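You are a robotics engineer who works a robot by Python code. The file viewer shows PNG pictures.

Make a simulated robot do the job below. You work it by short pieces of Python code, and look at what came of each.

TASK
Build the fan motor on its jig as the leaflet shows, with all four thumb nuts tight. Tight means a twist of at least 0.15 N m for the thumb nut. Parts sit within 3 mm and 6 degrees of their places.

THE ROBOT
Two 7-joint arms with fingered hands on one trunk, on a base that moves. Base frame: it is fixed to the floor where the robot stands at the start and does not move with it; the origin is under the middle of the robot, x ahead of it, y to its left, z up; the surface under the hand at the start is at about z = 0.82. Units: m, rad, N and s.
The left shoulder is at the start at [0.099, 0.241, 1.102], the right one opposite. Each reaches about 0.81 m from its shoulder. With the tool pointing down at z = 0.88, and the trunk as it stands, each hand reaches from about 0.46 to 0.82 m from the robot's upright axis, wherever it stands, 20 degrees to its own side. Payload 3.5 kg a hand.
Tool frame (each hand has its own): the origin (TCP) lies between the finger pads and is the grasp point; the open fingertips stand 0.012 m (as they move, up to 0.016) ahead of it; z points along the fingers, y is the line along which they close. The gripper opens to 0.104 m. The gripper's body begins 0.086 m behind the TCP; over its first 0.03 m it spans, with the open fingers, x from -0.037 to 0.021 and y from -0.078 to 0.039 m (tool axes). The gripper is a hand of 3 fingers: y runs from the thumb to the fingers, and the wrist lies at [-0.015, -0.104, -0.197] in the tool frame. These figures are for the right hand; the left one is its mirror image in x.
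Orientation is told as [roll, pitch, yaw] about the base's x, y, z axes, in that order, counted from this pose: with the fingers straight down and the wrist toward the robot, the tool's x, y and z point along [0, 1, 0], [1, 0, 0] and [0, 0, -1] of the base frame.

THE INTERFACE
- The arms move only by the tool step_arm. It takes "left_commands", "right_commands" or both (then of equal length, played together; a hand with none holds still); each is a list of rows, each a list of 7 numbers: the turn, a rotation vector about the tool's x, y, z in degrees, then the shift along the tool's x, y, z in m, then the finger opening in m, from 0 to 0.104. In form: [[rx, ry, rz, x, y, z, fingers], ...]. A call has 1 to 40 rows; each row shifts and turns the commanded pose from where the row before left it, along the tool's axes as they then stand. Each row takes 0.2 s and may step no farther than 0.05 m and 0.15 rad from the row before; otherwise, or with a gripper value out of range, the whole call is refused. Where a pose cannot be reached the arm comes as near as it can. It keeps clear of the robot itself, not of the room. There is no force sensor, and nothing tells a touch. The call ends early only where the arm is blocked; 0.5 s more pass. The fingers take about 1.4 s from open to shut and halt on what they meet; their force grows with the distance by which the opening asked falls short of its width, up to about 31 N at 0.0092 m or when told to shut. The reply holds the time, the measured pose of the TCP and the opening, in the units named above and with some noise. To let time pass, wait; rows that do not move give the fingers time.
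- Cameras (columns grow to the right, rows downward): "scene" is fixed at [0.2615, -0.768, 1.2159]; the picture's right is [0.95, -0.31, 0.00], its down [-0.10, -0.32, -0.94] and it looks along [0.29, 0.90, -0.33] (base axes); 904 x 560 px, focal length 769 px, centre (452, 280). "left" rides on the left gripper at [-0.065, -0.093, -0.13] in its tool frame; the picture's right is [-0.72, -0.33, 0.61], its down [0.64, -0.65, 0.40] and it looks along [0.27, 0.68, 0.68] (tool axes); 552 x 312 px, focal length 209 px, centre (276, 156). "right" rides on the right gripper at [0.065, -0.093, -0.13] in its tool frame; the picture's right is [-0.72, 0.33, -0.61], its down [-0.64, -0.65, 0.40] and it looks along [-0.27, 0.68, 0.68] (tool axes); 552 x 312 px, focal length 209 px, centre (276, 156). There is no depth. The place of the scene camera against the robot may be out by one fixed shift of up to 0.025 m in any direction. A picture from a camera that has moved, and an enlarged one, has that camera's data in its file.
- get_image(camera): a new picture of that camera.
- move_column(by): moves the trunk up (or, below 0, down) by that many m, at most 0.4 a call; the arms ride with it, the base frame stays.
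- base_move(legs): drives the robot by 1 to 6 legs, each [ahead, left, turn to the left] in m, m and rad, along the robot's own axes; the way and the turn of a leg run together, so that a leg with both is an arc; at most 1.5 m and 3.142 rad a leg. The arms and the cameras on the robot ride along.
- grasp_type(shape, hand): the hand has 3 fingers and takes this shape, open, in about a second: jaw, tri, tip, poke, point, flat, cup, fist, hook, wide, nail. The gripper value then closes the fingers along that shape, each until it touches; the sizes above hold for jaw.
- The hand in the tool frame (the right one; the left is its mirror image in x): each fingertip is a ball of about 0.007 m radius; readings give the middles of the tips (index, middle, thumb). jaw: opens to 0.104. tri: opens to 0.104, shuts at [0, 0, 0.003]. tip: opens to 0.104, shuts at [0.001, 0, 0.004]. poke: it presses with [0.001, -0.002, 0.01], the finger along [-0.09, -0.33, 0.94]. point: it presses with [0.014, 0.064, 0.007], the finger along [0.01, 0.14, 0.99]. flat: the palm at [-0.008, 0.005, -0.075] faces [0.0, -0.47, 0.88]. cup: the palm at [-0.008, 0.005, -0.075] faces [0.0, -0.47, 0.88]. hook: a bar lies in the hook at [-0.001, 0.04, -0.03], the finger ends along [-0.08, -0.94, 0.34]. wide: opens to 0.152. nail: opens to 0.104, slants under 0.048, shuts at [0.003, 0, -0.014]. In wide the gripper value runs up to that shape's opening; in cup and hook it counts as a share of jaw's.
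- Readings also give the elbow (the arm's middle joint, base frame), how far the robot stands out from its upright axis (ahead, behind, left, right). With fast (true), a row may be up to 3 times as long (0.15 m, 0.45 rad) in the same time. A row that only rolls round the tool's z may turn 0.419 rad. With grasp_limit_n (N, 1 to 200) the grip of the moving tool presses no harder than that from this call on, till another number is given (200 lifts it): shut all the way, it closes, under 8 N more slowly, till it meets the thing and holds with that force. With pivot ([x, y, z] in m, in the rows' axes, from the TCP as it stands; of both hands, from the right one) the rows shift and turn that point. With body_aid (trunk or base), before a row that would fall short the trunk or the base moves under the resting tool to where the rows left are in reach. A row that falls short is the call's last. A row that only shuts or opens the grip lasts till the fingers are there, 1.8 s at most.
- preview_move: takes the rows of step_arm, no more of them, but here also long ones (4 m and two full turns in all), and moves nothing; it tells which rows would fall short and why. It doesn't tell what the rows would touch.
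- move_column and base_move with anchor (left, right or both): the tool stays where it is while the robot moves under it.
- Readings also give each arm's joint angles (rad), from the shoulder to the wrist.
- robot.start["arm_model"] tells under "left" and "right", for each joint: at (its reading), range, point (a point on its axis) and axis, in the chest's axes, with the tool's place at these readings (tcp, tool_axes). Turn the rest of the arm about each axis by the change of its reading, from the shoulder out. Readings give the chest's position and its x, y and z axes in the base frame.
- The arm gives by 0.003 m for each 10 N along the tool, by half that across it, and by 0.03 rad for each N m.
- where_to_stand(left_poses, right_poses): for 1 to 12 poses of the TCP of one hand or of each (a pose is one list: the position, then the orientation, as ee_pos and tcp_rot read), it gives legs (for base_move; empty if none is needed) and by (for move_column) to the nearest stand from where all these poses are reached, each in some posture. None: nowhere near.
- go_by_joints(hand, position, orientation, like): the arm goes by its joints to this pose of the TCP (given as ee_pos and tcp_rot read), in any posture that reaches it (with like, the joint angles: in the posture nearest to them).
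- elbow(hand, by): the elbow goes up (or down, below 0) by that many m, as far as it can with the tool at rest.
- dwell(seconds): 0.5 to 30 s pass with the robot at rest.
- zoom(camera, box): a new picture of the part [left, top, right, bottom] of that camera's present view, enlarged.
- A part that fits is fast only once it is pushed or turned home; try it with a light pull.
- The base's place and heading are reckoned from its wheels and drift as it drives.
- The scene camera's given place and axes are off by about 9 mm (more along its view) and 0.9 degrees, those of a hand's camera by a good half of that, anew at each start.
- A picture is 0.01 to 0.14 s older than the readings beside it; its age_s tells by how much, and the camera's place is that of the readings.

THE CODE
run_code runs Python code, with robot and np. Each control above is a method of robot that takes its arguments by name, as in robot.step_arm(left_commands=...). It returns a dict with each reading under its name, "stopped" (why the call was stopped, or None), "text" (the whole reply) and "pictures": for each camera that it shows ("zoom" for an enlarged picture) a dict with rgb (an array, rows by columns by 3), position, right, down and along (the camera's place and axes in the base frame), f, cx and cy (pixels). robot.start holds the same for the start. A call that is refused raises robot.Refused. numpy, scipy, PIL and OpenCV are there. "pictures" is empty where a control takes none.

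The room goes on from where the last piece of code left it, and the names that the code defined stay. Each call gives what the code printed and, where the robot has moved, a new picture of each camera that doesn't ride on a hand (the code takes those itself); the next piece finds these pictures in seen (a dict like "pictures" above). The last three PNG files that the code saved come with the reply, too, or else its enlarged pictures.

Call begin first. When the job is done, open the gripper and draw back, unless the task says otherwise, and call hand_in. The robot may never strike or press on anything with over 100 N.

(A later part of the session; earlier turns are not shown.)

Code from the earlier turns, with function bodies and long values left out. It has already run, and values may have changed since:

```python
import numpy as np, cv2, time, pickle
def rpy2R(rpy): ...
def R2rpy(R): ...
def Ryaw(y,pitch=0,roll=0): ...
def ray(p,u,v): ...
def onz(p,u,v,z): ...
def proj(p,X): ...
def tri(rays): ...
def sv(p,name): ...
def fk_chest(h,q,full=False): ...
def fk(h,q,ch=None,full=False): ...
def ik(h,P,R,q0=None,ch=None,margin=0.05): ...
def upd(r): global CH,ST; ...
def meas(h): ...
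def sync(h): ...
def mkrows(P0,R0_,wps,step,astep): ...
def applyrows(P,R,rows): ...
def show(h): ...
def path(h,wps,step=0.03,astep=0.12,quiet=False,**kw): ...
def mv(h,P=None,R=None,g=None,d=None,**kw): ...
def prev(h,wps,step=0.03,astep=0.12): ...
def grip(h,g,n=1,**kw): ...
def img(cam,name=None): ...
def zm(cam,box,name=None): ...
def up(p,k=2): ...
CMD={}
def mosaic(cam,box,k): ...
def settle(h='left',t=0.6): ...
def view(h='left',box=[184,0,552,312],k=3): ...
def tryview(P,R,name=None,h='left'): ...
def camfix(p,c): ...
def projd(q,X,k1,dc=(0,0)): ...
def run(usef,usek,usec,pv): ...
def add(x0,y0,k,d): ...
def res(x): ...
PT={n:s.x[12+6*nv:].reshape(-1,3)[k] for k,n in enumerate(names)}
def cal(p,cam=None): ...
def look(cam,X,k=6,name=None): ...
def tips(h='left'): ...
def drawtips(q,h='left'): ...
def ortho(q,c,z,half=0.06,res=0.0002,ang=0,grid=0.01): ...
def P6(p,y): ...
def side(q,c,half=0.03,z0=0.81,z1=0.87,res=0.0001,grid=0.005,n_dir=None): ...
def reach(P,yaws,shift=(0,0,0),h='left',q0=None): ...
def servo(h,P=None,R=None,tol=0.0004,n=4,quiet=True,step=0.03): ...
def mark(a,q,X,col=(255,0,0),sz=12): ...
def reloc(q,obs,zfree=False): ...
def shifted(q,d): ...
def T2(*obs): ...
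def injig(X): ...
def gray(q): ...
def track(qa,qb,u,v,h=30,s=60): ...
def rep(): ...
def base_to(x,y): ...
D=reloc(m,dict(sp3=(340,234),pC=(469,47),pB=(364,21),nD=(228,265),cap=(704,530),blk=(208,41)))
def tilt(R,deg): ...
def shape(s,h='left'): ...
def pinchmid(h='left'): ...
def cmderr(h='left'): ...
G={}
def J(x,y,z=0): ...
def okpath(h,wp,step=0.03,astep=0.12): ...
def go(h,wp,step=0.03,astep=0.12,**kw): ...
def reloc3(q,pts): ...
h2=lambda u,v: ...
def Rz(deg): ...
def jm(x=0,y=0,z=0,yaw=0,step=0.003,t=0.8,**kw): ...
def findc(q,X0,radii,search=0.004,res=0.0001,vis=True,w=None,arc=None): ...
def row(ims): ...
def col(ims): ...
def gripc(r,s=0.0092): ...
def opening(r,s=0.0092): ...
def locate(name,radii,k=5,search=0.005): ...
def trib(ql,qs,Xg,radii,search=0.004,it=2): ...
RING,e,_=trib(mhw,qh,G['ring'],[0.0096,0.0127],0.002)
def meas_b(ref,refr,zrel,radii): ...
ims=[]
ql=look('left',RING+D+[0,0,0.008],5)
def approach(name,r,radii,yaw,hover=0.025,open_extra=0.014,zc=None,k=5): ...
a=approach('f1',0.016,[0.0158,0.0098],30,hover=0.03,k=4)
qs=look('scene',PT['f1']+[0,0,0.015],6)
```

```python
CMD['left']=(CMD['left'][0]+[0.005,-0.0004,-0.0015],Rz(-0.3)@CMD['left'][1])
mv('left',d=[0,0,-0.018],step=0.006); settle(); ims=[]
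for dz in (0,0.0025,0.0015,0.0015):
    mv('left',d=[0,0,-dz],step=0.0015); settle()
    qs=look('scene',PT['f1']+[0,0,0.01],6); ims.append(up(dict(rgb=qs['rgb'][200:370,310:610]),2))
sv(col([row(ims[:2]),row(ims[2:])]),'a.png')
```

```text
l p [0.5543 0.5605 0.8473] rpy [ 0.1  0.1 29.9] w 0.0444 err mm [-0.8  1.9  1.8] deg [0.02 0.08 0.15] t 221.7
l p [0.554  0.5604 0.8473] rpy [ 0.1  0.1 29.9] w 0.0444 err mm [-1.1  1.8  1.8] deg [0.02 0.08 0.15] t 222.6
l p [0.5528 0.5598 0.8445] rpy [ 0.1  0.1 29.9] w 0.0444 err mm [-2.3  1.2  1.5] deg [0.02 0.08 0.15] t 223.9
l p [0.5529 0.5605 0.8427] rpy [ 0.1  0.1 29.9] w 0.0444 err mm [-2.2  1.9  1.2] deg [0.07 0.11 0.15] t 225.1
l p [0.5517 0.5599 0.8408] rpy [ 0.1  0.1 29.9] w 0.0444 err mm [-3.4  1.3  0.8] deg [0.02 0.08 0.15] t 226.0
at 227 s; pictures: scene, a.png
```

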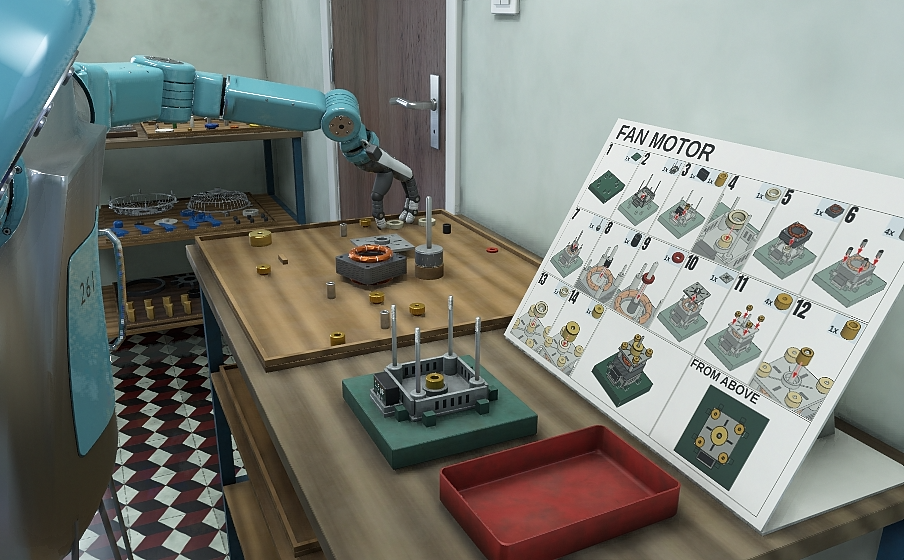

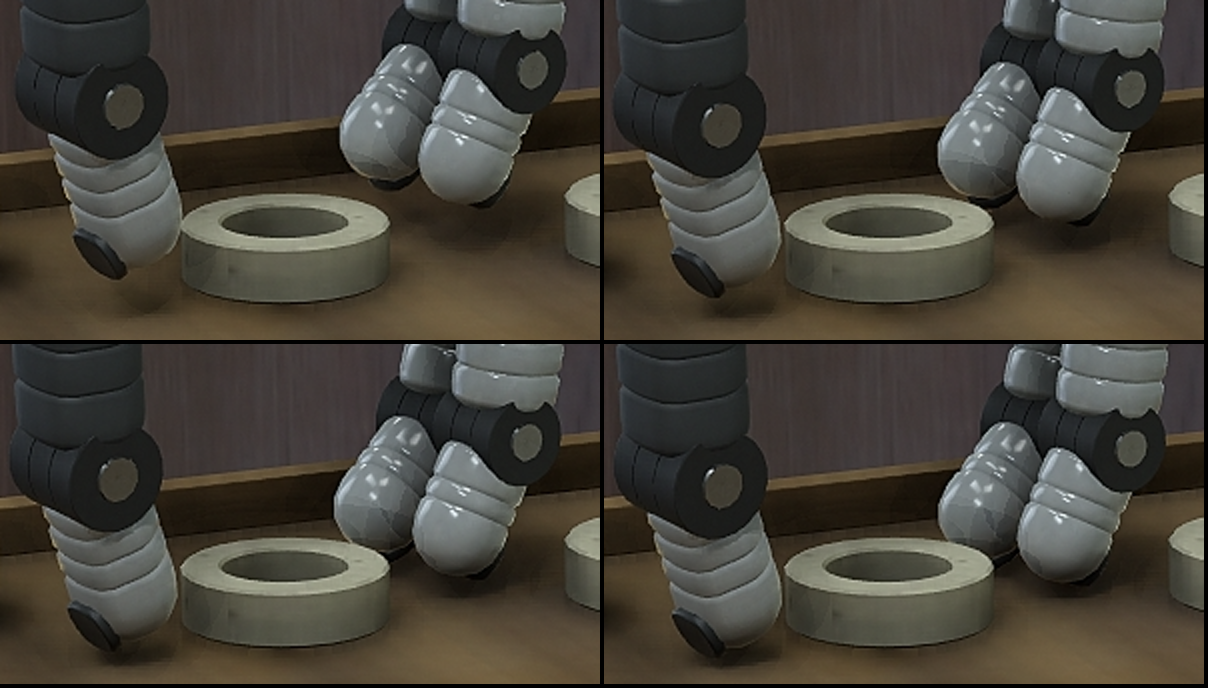

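```python
mv('left',d=[0.0007,0,-0.001]); settle()
def snap(X,w=300,h=170,k=2):
    qs=look('scene',X,6); u,v=proj(qs,X).astype(int); u=min(max(u,w//2),904-w//2); v=min(max(v,h//2),560-h//2)
    return up(dict(rgb=qs['rgb'][v-h//2:v+h//2,u-w//2:u+w//2]),k)
ims=[snap(PT['f1']+[0,0,0.01])]
grip('left',0.0,grasp_limit_n=8); settle(); show('left'); print(ST['left_fingertips']); ims.append(snap(PT['f1']+[0,0,0.01]))
mv('left',d=[0,0,0.016],step=0.004); settle(); print(ST['left_fingertips']); ims.append(snap(PT['f1']+[0,0,0.016]))
ql=look('left',meas('left')[0]-[0,0,0.006],4); ims.append(ql['rgb'])
sv(col([row(ims[:2]),row(ims[2:])]),'a.png')
```

```text
l p [0.5534 0.5592 0.8396] rpy [ 0.1  0.1 29.9] w 0.0448 err mm [-2.4  0.6  0.6] deg [0.02 0.08 0.15] t 227.0
l p [0.5537 0.5592 0.8399] rpy [ 0.1  0.1 29.9] w 0.0236 err mm [-2.1  0.6  0.9] deg [0.02 0.08 0.15] t 228.9
[[-0.0092, 0.0188, 0.0042], [0.0089, 0.0181, 0.0036], [0.0, -0.0215, 0.0028]]
l p [0.5534 0.5586 0.8555] rpy [-0.1  0.2 29.7] w 0.0215 err mm [-2.4  0.   0.5] deg [-0.13  0.12  0.04] t 230.2
[[-0.0092, 0.0188, 0.0042], [0.0088, 0.0176, 0.0035], [0.0008, -0.0204, 0.0032]]
at 231 s; pictures: scene, a.png
```

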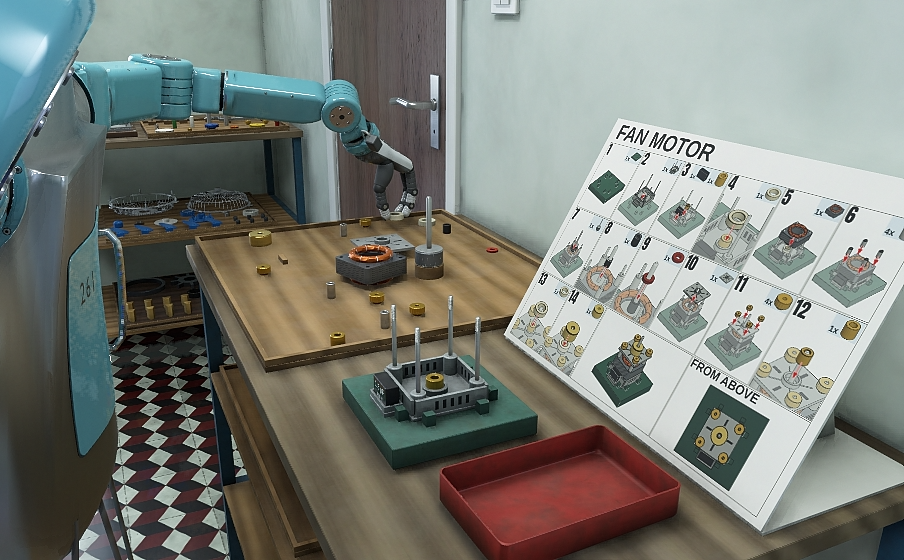

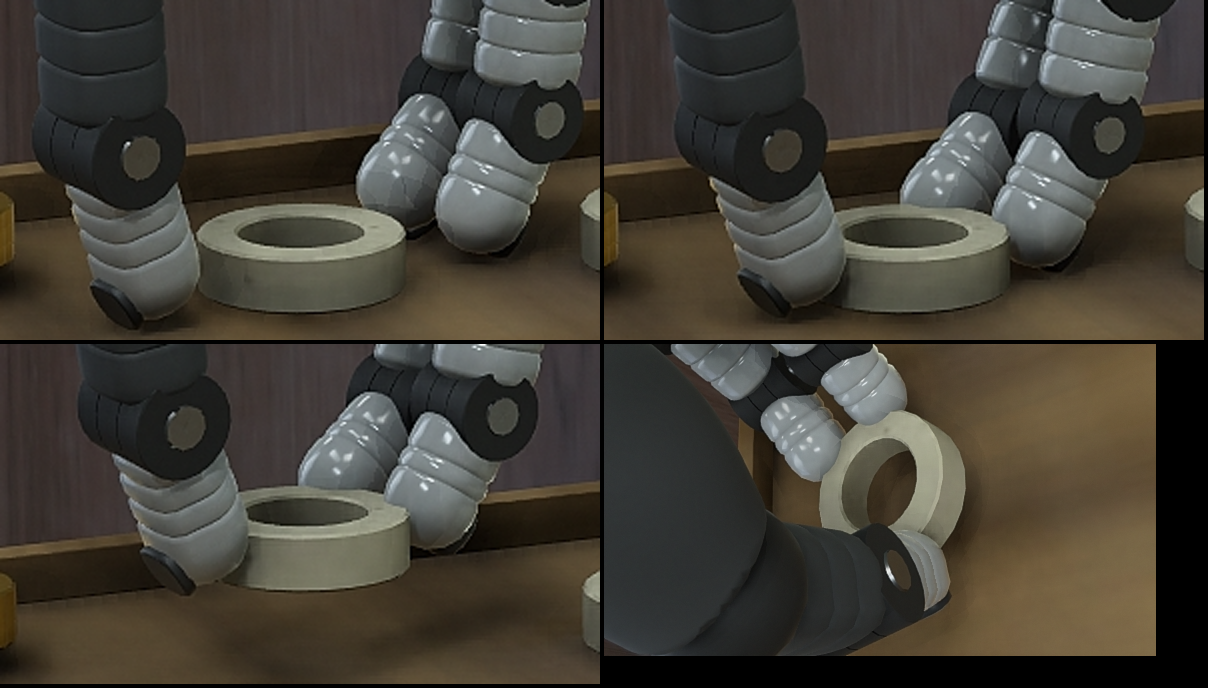

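```python
mv('left',d=[-0.02,-0.02,0.15],step=0.02)
BT=RING.copy(); BT[2]=0.863
Dj=np.array([0.003,-0.003,0])
go('left',[((0.46,0.35,1.01),15),((0.46,0.1,1.01),8),(J(0,0.8,135)+Dj,7.9)],step=0.025); print(ST['left_fingertips'])
mv('left',d=[0,0,-0.06],step=0.012); mv('left',d=[0,0,-0.032],step=0.008); settle(); print(ST['left_fingertips'])
ql=look('left',BT+Dj+[0,0,0.008],4); qs=look('scene',BT+[0,0,0.008],6)
sv(up(ql),'a.png'); sv(qs,'b.png')
```

```text
l p [0.5333 0.5392 1.0052] rpy [-0.1  0.  29.7] w 0.0215 err mm [-2.5  0.6  0.2] deg [-0.05 -0.03 -0.02] t 232.8
l p [ 0.4368 -0.117   0.9755] rpy [ 0.  -0.1  8.1] w 0.022 err mm [-2.8  0.6 -0.9] deg [ 0.02 -0.11  0.18] t 238.9
[[-0.0092, 0.0188, 0.0042], [0.0086, 0.018, 0.0029], [0.0008, -0.0204, 0.0032]]
l p [ 0.4368 -0.118   0.9171] rpy [-0.1 -0.2  8. ] w 0.022 err mm [-2.8 -0.4  0.7] deg [-0.09 -0.19  0.12] t 240.3
l p [ 0.4375 -0.1185  0.8839] rpy [-0.1 -0.1  8. ] w 0.022 err mm [-2.1 -0.9 -0.5] deg [-0.1  -0.13  0.12] t 241.5
[[-0.0092, 0.0188, 0.0042], [0.009, 0.0176, 0.0026], [-0.0006, -0.0202, 0.0032]]
at 242 s; pictures: scene, a.png, b.png
```

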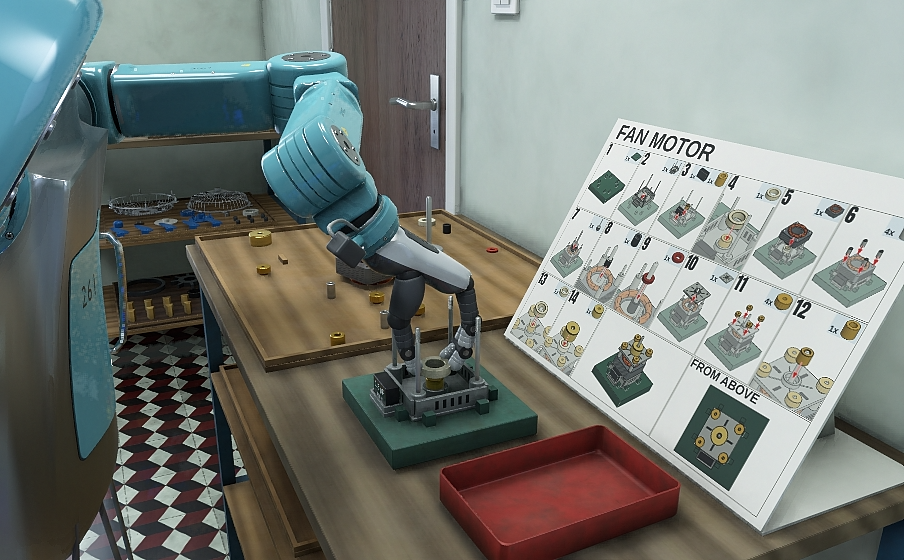

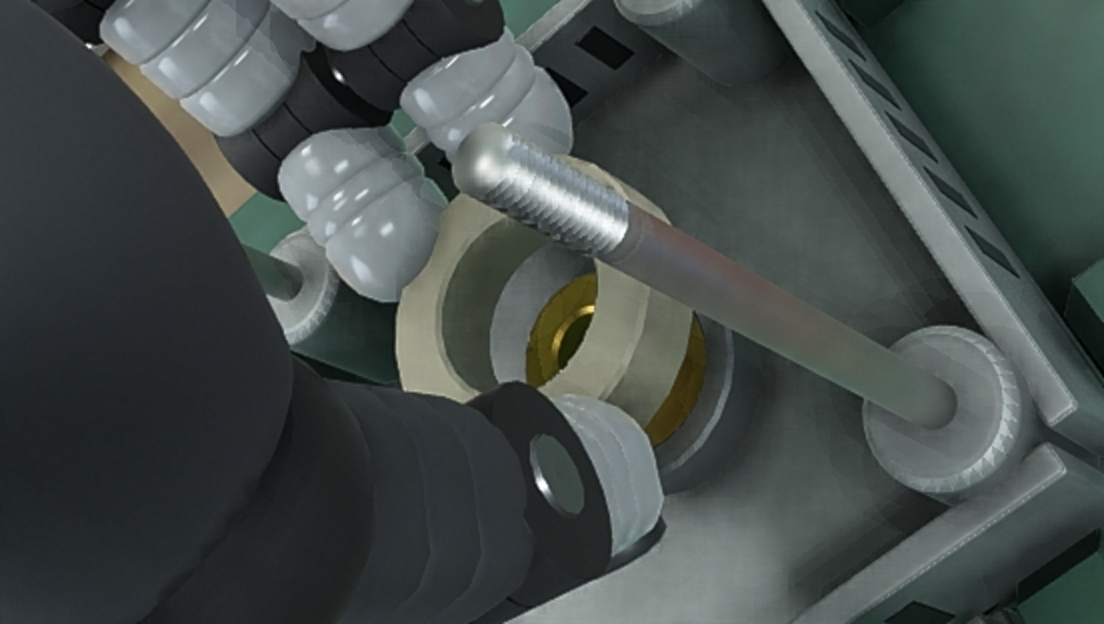

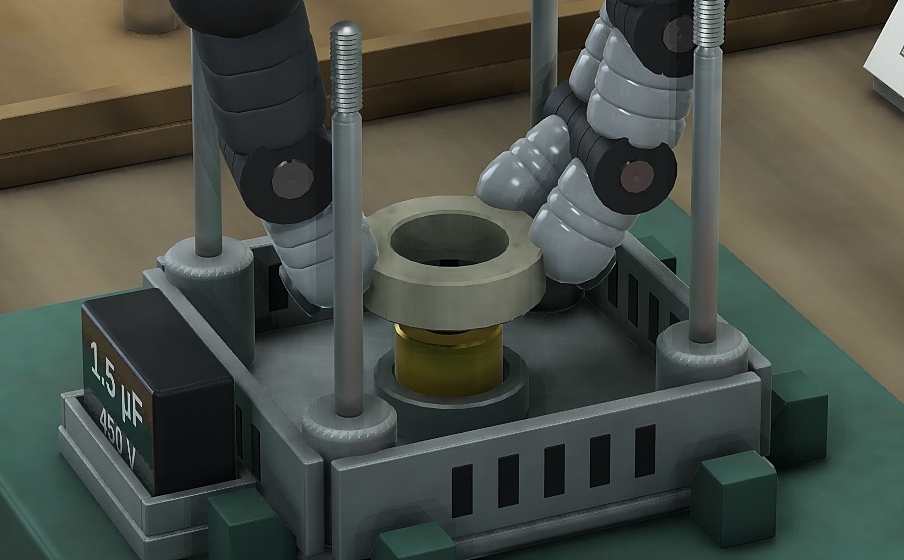

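```python
def tie(ql,ref,radii,Dg=None,search=0.004):
    Dg=Dj if Dg is None else Dg
    Xl,a=findc(ql,ref+Dg,radii,search); return shifted(ql,Xl-ref),a,Xl-ref
qlw,a0,dd=tie(ql,G['bB'],[0.0066,0.0076]); print(dd*1000, proj(qlw,G['tB'])*2,proj(qlw,G['bB'])*2)
X,e,a1=trib(qlw,qs,BT+[0,0,0.015],[0.0098,0.0103,0.0155],0.003); print('ring',(X-BT)*1000,e)
Xb,a2=findc(qlw,BT,[0.0084,0.0048,0.0043],0.002); print('bush in hand cam',(Xb-BT)*1000)
sv(row([a0,a1,a2]),'a.png'); sv(side(qs,BT,0.025,0.845,0.89,0.00007),'b.png')
```

```text
[ 0.8 -2.1  0. ] [485.4651 168.2013] [938.5435 407.6581]
ring [-0.7958 -3.172  17.297 ] 1.19
bush in hand cam [ 1.1 -0.4  0. ]
at 242 s; pictures: a.png, b.png
```

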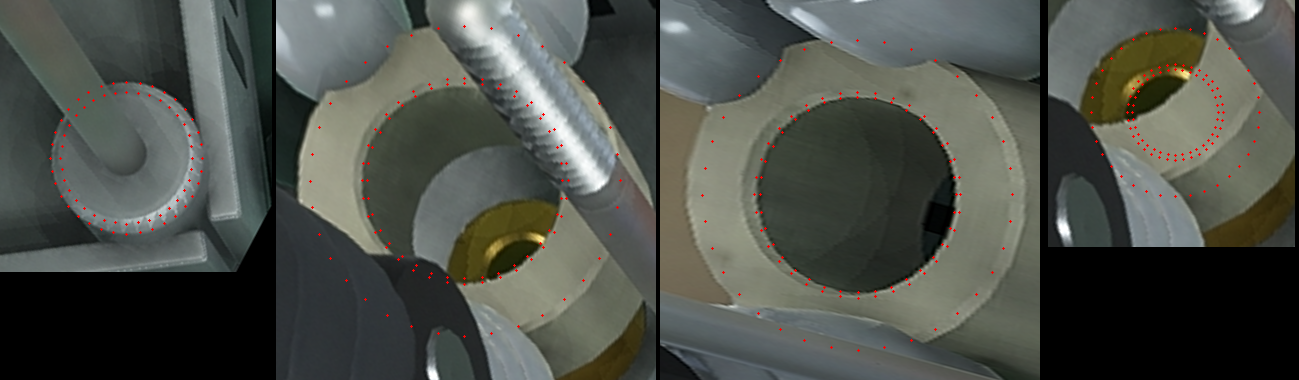

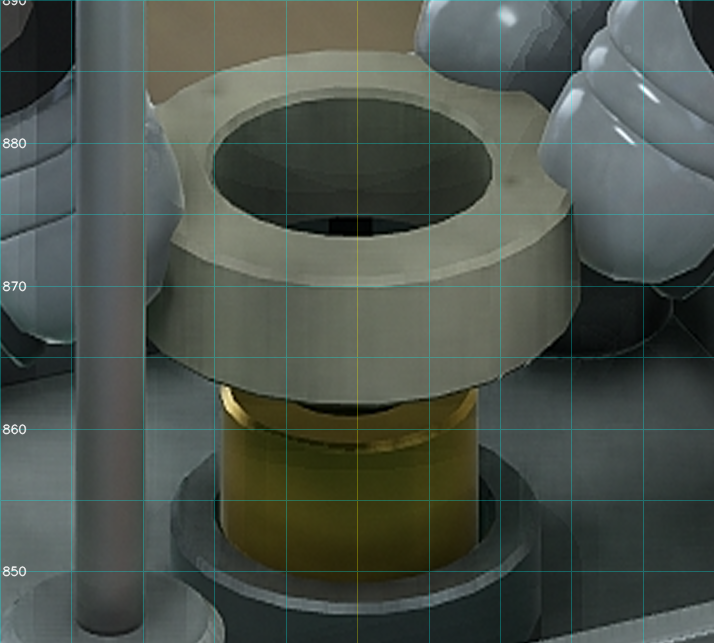

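```python
mv('left',d=[0,0.0005,-0.0055],step=0.002); settle(t=0.8)
ql=look('left',BT+Dj+[0,0,0.004],6); qs=look('scene',BT+[0,0,0.004],6)
sv(row([ortho(ql,BT+dd,0.863,0.02,0.00006,0,0.005),side(ql,BT+dd,0.02,0.845,0.885,0.00006)]),'a.png'); sv(side(qs,BT,0.025,0.845,0.89,0.00007),'b.png')
```

```text
l p [ 0.4371 -0.1175  0.8793] rpy [-0.1 -0.1  8. ] w 0.022 err mm [-2.5 -0.4  0.4] deg [-0.1  -0.13  0.12] t 242.9
at 244 s; pictures: scene, a.png, b.png
```

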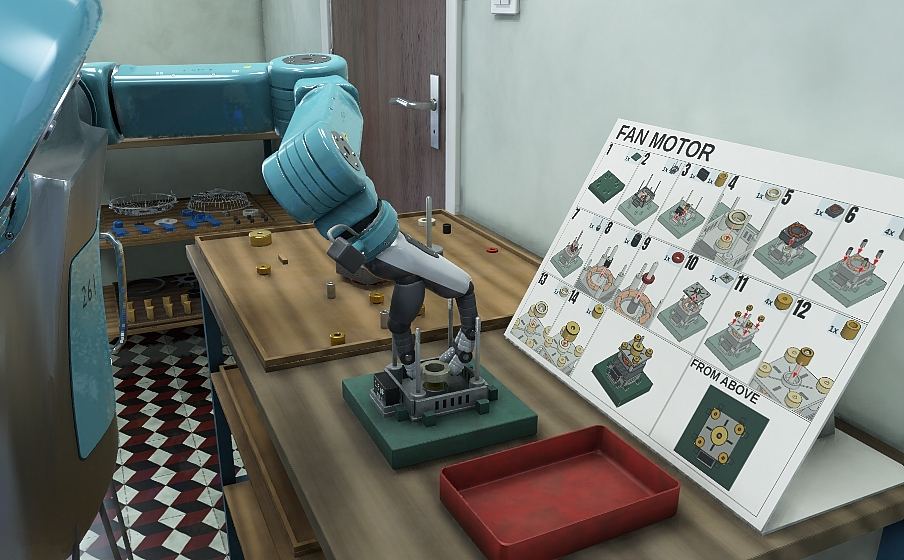

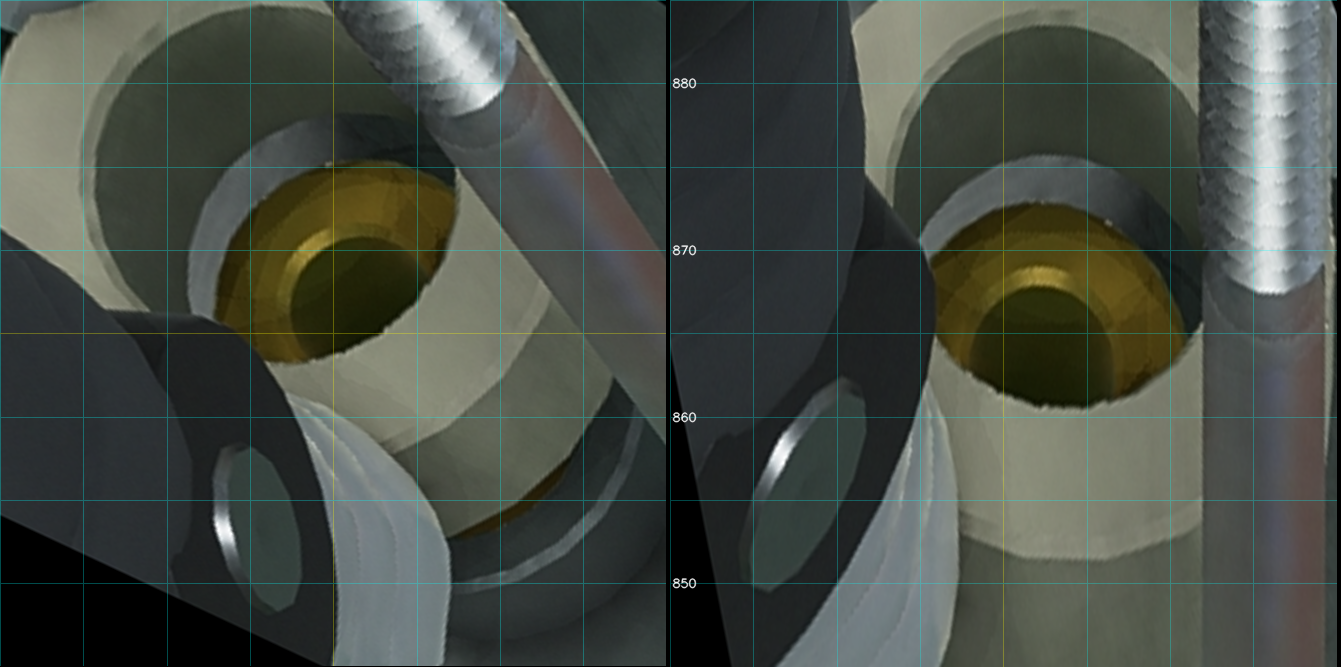

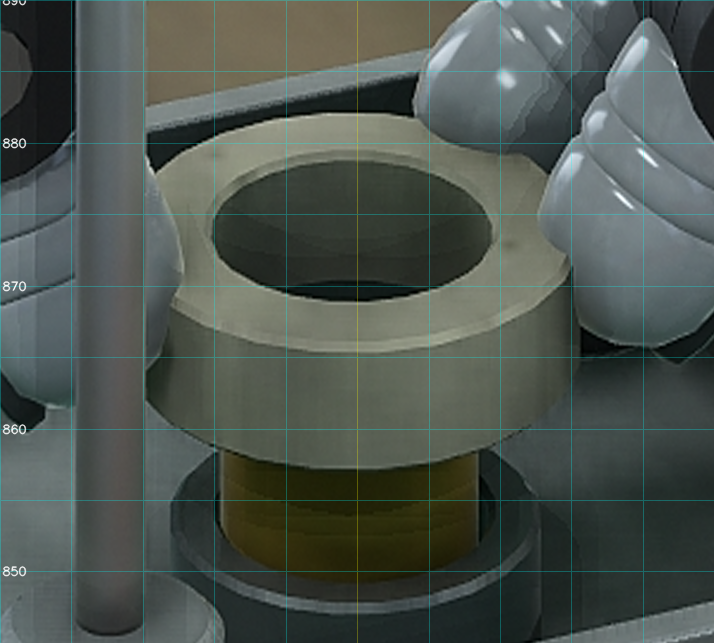

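```python
mv('left',d=[0.0004,0.0019,-0.003],step=0.002); settle(t=0.8)
ql=look('left',BT+Dj+[0,0,0.004],6); qs=look('scene',BT+[0,0,0.004],6)
sv(row([side(ql,BT+dd,0.02,0.845,0.885,0.00006),side(qs,BT,0.02,0.845,0.885,0.00006)]),'a.png')
```

```text
l p [ 0.4372 -0.1144  0.8762] rpy [-0.1 -0.1  8. ] w 0.0225 err mm [-2.8  0.8  0.3] deg [-0.1  -0.13  0.12] t 244.6
at 245 s; pictures: scene, a.png
```

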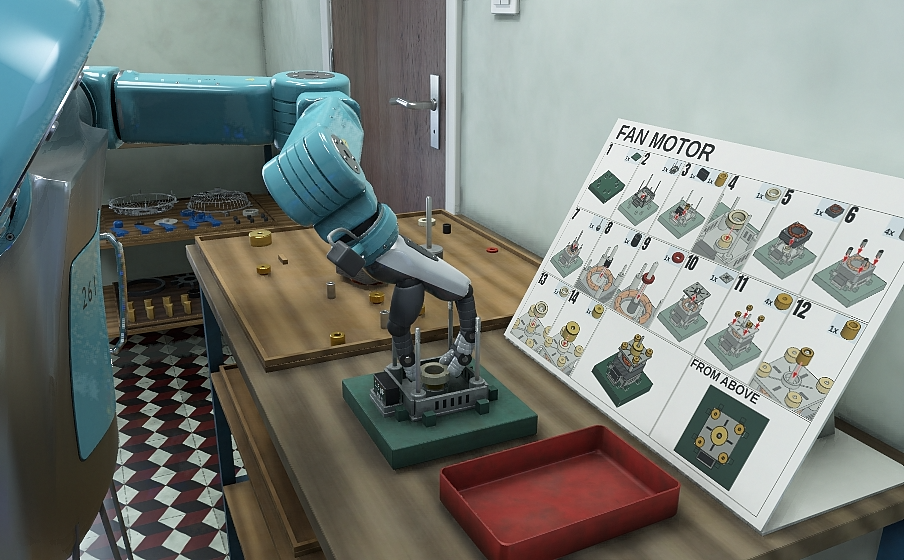

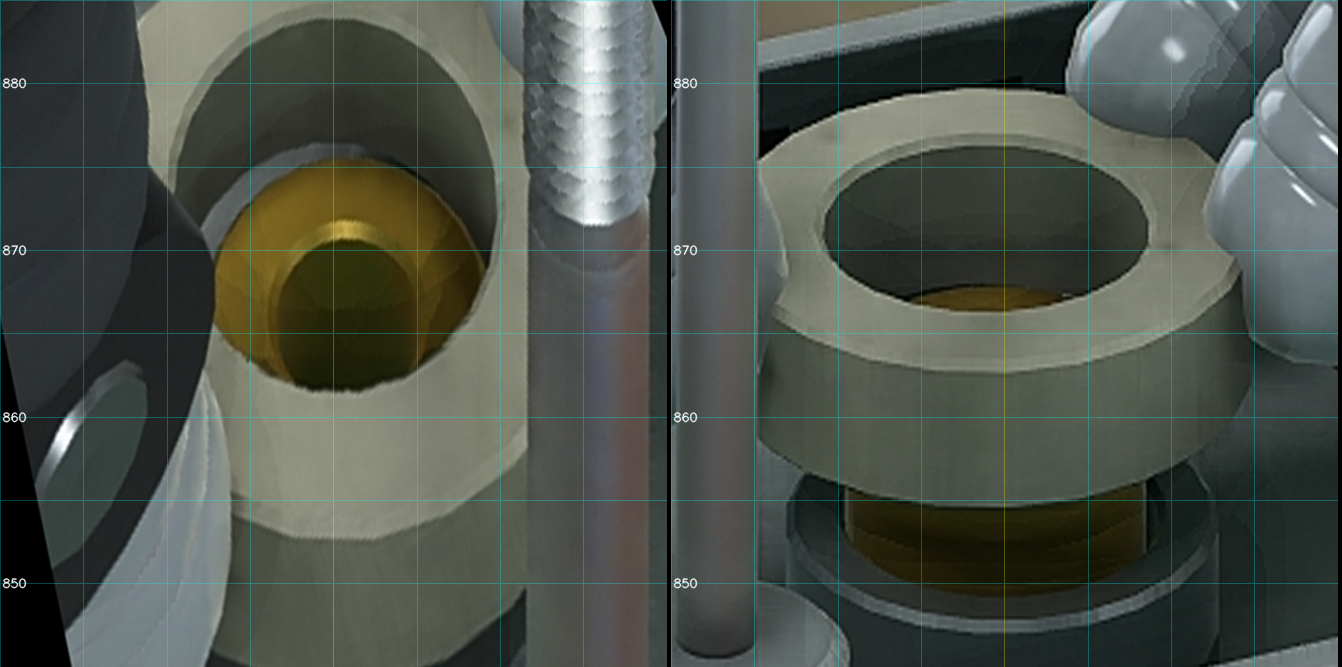

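```python
mv('left',d=[0.0004,-0.0003,-0.004],step=0.001); settle(); ims=[snap(BT,360,240)]
mv('left',d=[0,0,-0.004],step=0.001); settle(); ims.append(snap(BT,360,240))
sv(row(ims),'a.png')
```

```text
l p [ 0.4379 -0.1133  0.8718] rpy [-0.1 -0.1  8. ] w 0.0204 err mm [-2.5  2.2 -0.1] deg [-0.1  -0.13  0.12] t 246.6
l p [ 0.437  -0.1151  0.8694] rpy [-0.1 -0.1  8. ] w 0.0204 err mm [-3.4  0.4  1.5] deg [-0.1  -0.13  0.12] t 248.1
at 249 s; pictures: scene, a.png
```

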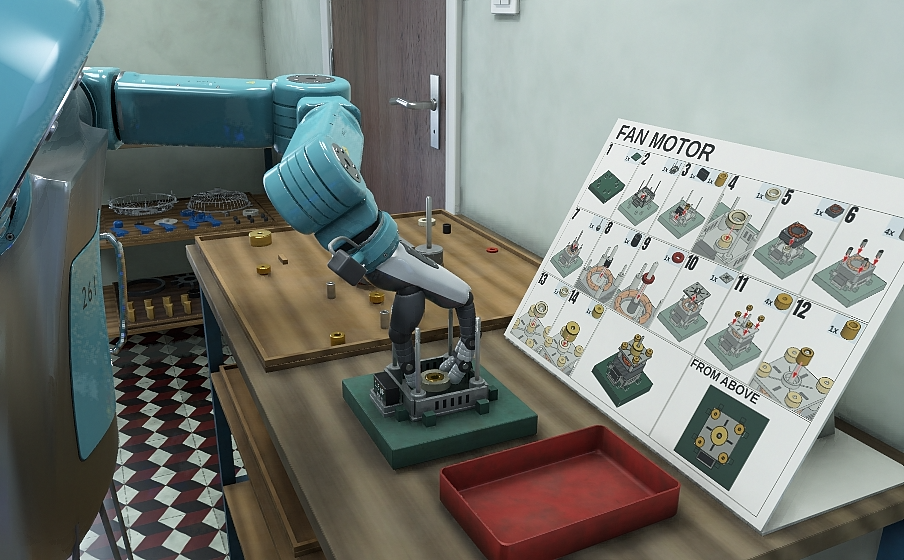

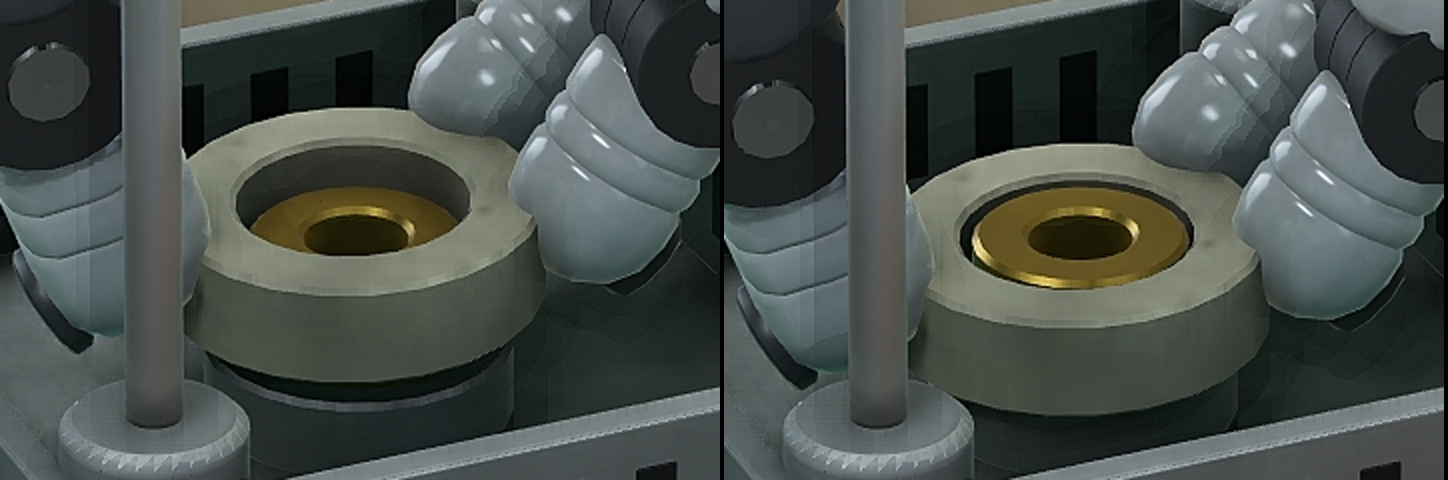

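```python
grip('left',0.036); settle(t=0.5)
mv('left',d=[0,0,0.02],step=0.005); settle(); a=snap(BT,360,240)
mv('left',d=[0,0,0.11],step=0.02)
shape('jaw')
SC=np.mean([PT[n] for n in ['sA','sB','sC','sD']],0); print(SC)
go('left',[((0.45,0.1,1.02),-40),(SC+D+[0,0,0.11],-62.2),(SC+D+[0,0,0.05],-62.2)]); settle(); print(ST['left_fingertips'],ST['left_grip_width'])
m=cal(mosaic('left',[230,130,414,286],6)); 
qs=look('scene',SC,6)
sv(a,'a.png'); sv(m,'b.png')
a_=np.radians(27.8); SX=np.array([np.cos(a_),np.sin(a_),0]); SY=np.array([-np.sin(a_),np.cos(a_),0])
sv(row([ortho(m,SC+D,SC[2],0.05,0.00015,27.8),side(qs,SC-0.039*SY,0.05,0.82,0.88,0.00015,n_dir=SY[:2])]),'c.png')
```

```text
l p [ 0.4372 -0.1147  0.8871] rpy [-0.1 -0.1  8. ] w 0.0354 err mm [-3.2  0.8 -0.8] deg [-0.1  -0.13  0.12] t 251.6
l p [ 0.4377 -0.1156  1.0006] rpy [0. 0. 8.] w 0.0354 err mm [-2.7 -0.1  2.7] deg [0.   0.   0.12] t 254.4
[0.4537 0.2922 0.8608]
l p [0.4482 0.2889 0.9117] rpy [  0.4  -0.1 -62.1] w 0.0954 err mm [-7.5  0.2  0.9] deg [ 0.09 -0.41  0.15] t 259.1
[[-0.0065, 0.0577, 0.0038], [0.0115, 0.0588, 0.0042], [0.0007, -0.0596, 0.0026]] 0.0954
at 260 s; pictures: scene, a.png, b.png, c.png
```

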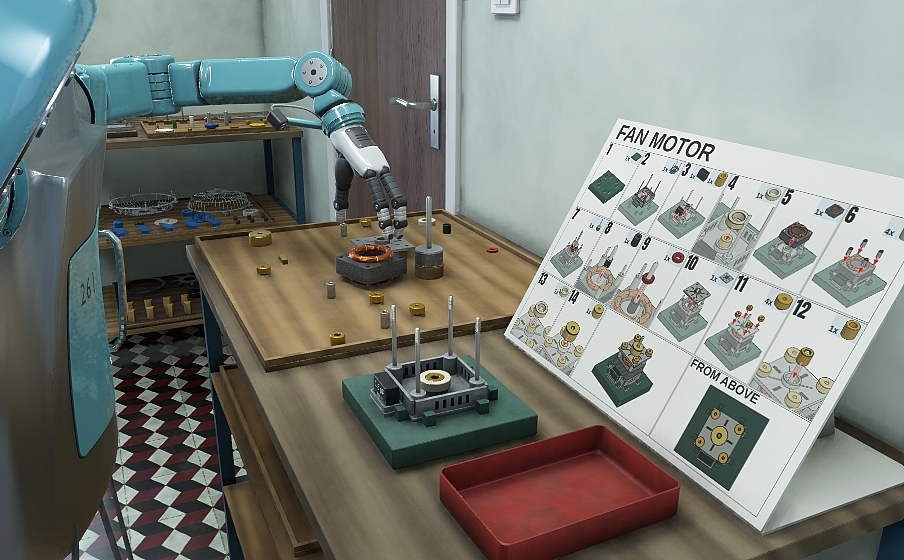

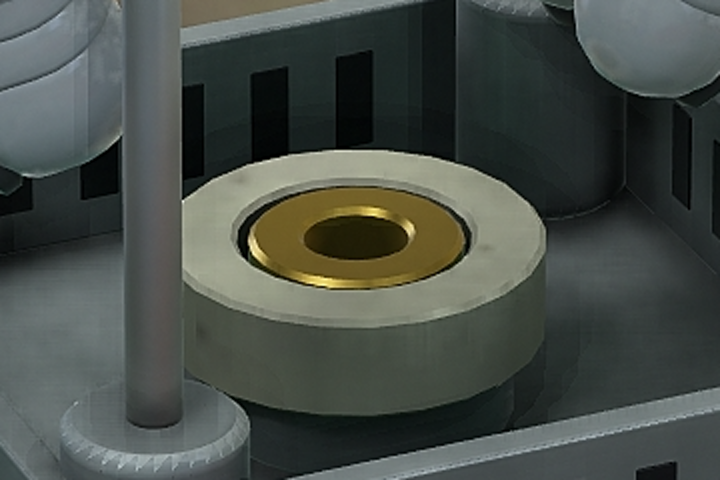

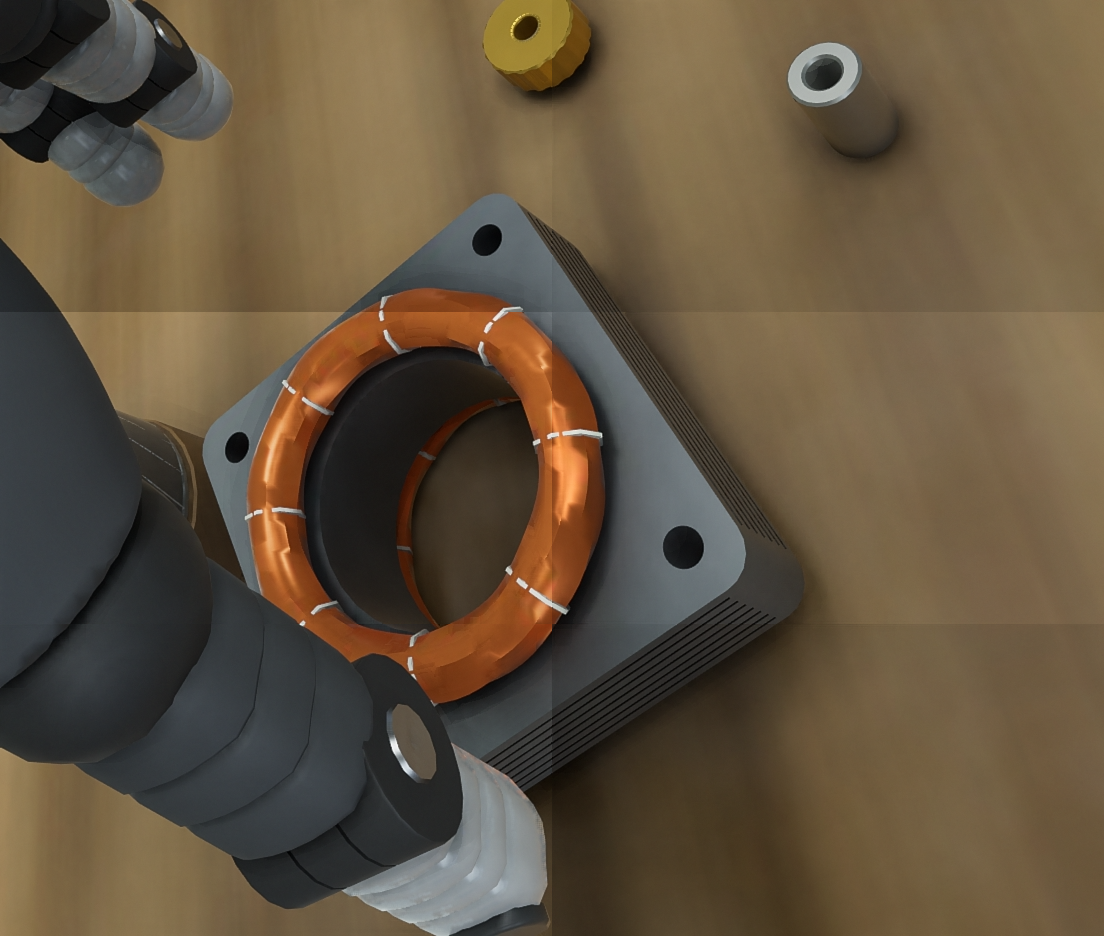

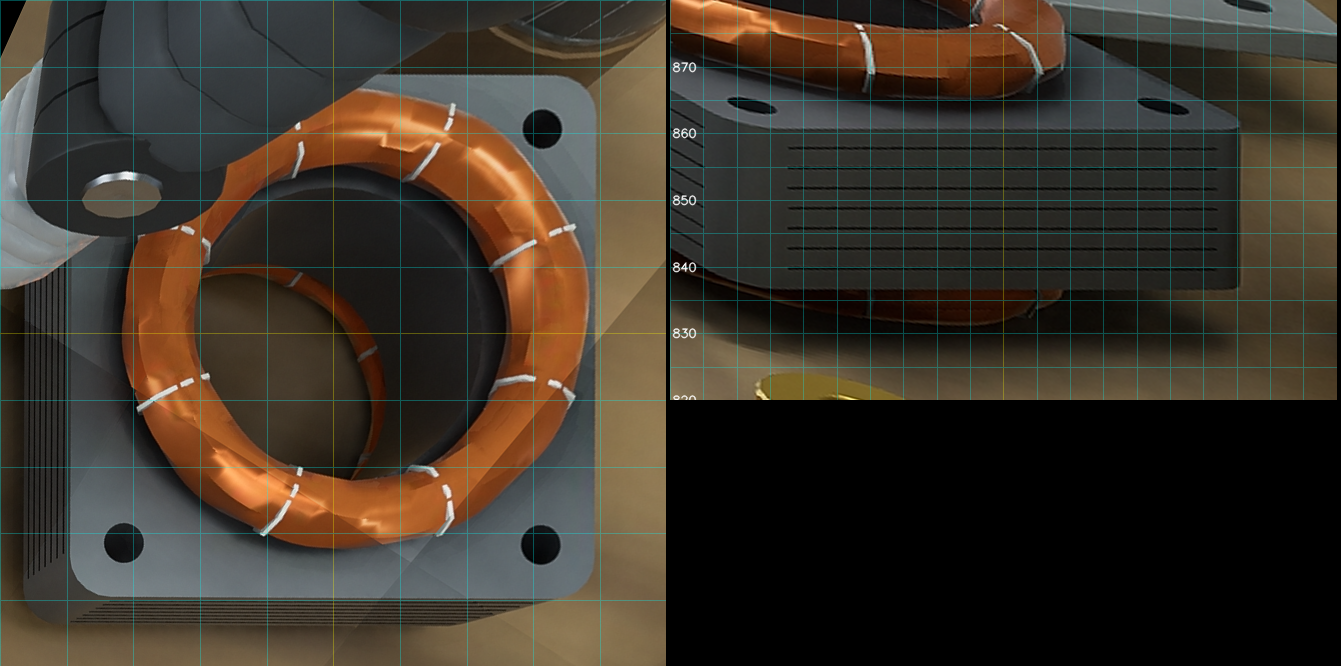

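```python
print(ST['robot x, y, heading'],ST['chest position'])
def resync(h='left'): CMD[h]=(meas(h)[0],CMD[h][1])
resync()
Rg=Ryaw(-62.4); tg=SC+D-0.0005*SX-Rg@[0.0012,0,0]
mv('left',[tg[0],tg[1],0.89],Rg,step=0.008); mv('left',[tg[0],tg[1],0.856],step=0.006); settle(); show('left')
a=snap(SC,450,280)
grip('left',0.0,grasp_limit_n=30); settle(); show('left'); print(ST['left_fingertips'])
b=snap(SC,450,280)
mv('left',d=[0,0,0.02],step=0.004); settle(); print(ST['left_fingertips'])
c=snap(SC+[0,0,0.01],450,280)
sv(col([row([a,b]),c]),'a.png')
```

```text
[-0.0323, -0.0194, 0.005] [0.0455, -0.0212, 1.1078]
l p [0.4552 0.2873 0.8887] rpy [  0.4   0.1 -62.5] w 0.0954 err mm [ 1.  -0.6 -1.3] deg [ 0.24 -0.33 -0.05] t 262.9
l p [0.4575 0.2893 0.8543] rpy [  0.2   0.  -62.6] w 0.0954 err mm [ 3.3  1.4 -1.7] deg [ 0.11 -0.2  -0.17] t 264.4
l p [0.4575 0.2894 0.8543] rpy [  0.2   0.  -62.6] w 0.0954 err mm [ 3.3  1.5 -1.7] deg [ 0.11 -0.2  -0.17] t 265.0
l p [0.4571 0.2898 0.8544] rpy [  0.3   0.2 -62.5] w 0.0693 err mm [ 2.9  1.9 -1.6] deg [ 0.34 -0.15 -0.05] t 266.9
[[-0.0058, 0.042, 0.004], [0.0113, 0.0415, 0.0047], [0.0005, -0.045, 0.0035]]
l p [0.4593 0.2882 0.8764] rpy [  0.3   0.  -62.7] w 0.0693 err mm [5.1 0.3 0.4] deg [ 0.16 -0.31 -0.28] t 268.5
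[[-0.0058, 0.042, 0.004], [0.0113, 0.0415, 0.0047], [0.0007, -0.044, 0.0027]]
at 269 s; pictures: scene, a.png
```

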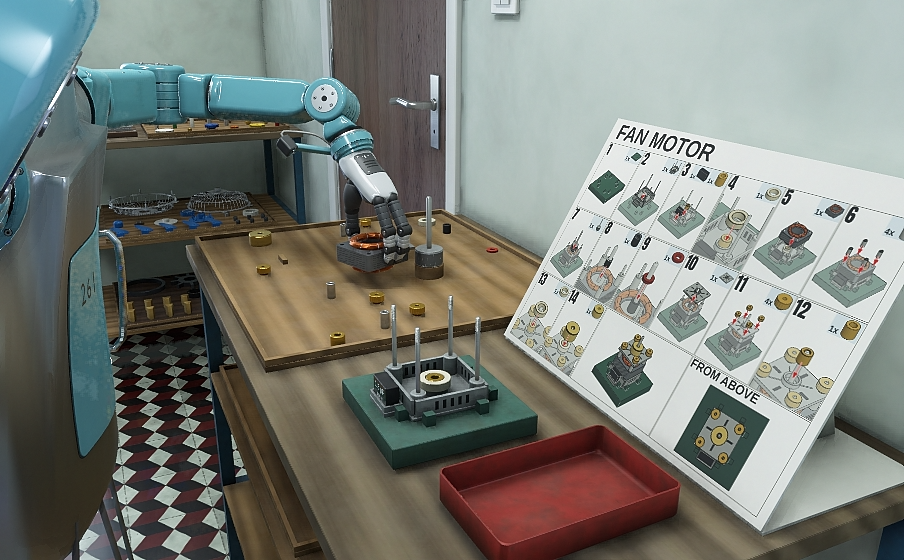

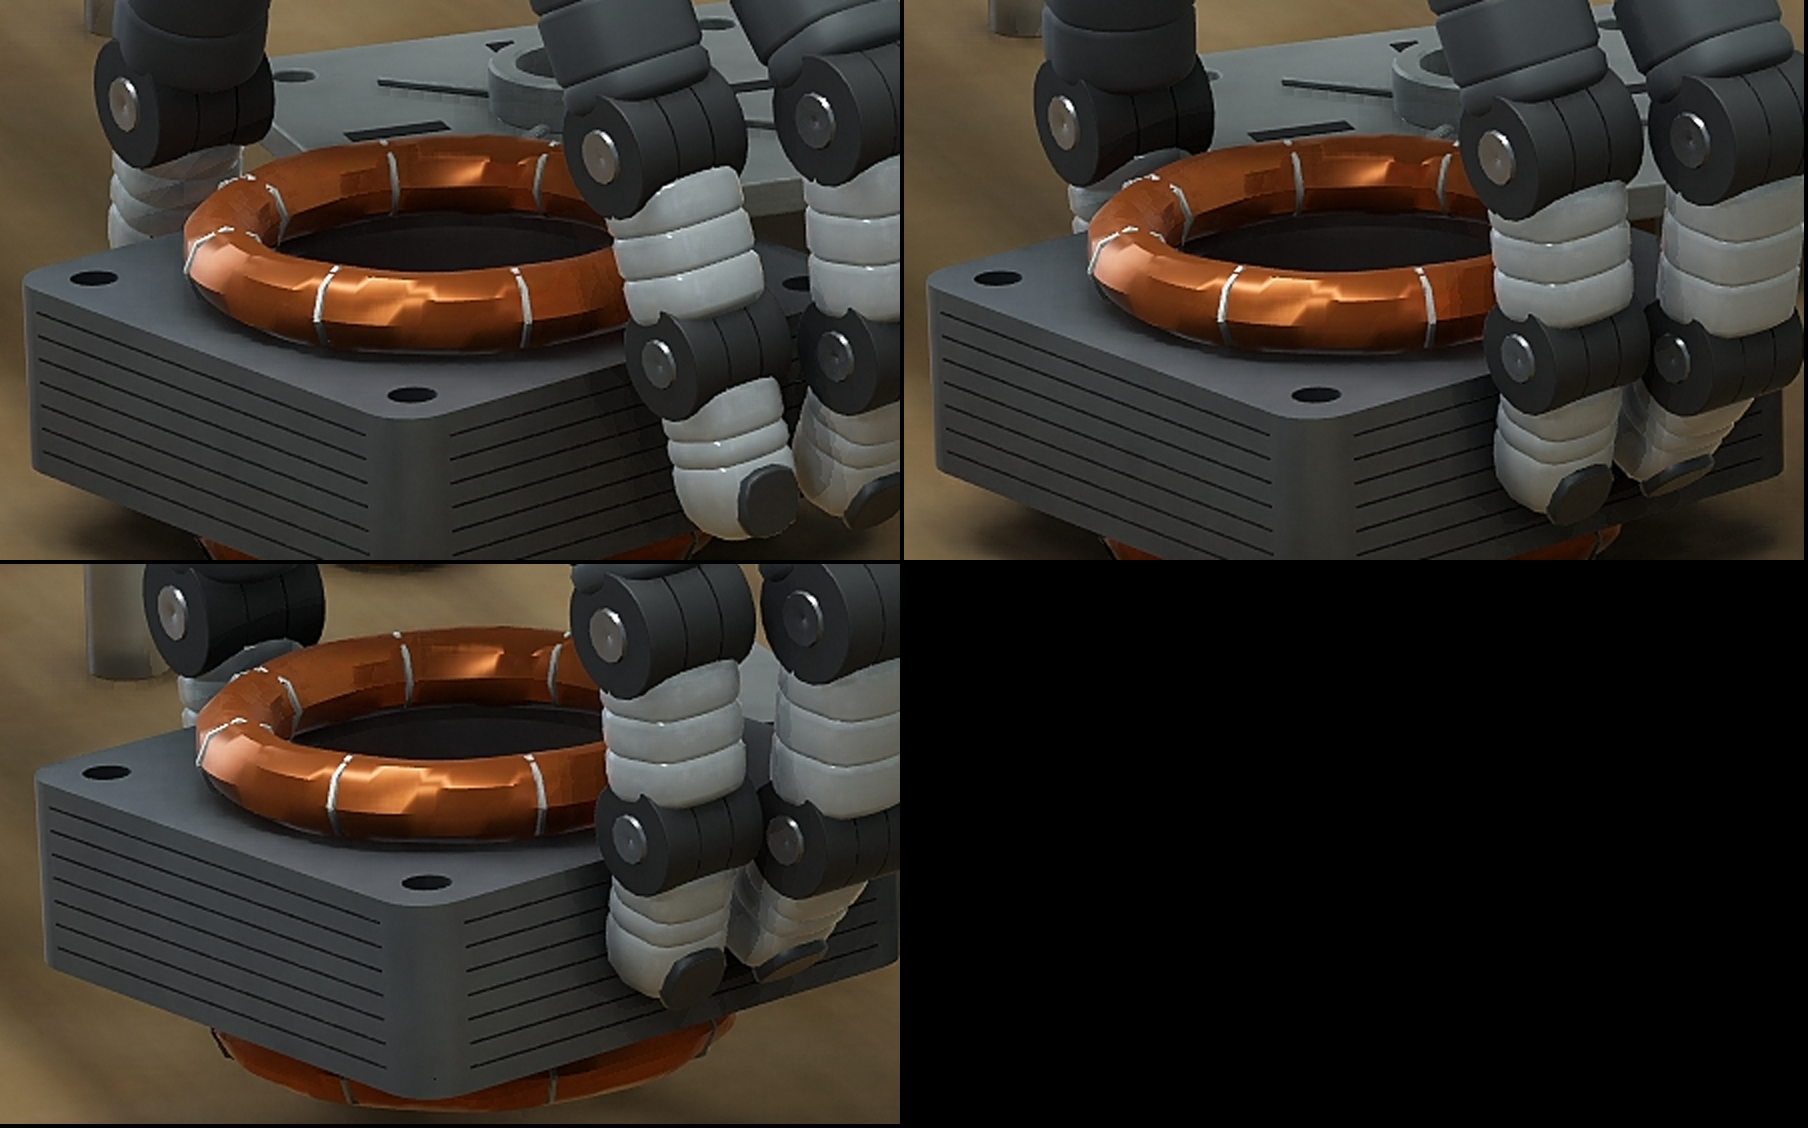

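```python
mv('left',d=[-0.01,0,0.12],step=0.02); resync()
HCJ=J(0.05,0.7,0)
Rp=Ryaw(-82.1)
go('left',[((0.44,0.1,0.995),-75),(HCJ+Dj+[0,0,0.153],Rp)],step=0.02); settle(); show('left'); 
e=HCJ+Dj+[0,0,0.153]-meas('left')[0]; mv('left',d=[e[0],e[1],e[2]-0.033],step=0.006); settle(); show('left')
m=cal(mosaic('left',[230,104,414,260],6)); 
qs=cal(mosaic('scene',[360,250,510,400],6))
sv(m,'a.png'); sv(qs,'b.png')
```

```text
l p [0.4467 0.2901 0.9959] rpy [  0.3  -0.1 -62.7] w 0.0693 err mm [ 2.5  2.2 -0.1] deg [ 0.06 -0.36 -0.28] t 271.0
l p [ 0.44   -0.1179  0.9927] rpy [  0.3   0.1 -81.8] w 0.0697 err mm [ 0.3 -0.3 -1.7] deg [ 0.1  -0.33  0.28] t 275.7
l p [ 0.4395 -0.1182  0.9926] rpy [  0.1  -0.3 -82. ] w 0.0698 err mm [-0.2 -0.6 -1.8] deg [-0.28 -0.1   0.05] t 276.3
l p [ 0.4394 -0.1177  0.9606] rpy [  0.1  -0.3 -82. ] w 0.0698 err mm [-0.5 -0.6 -2.5] deg [-0.28 -0.1   0.05] t 277.7
l p [ 0.4393 -0.1176  0.9609] rpy [  0.1  -0.3 -82. ] w 0.0695 err mm [-0.6 -0.5 -2.2] deg [-0.28 -0.1   0.05] t 278.3
at 278 s; pictures: scene, a.png, b.png
```

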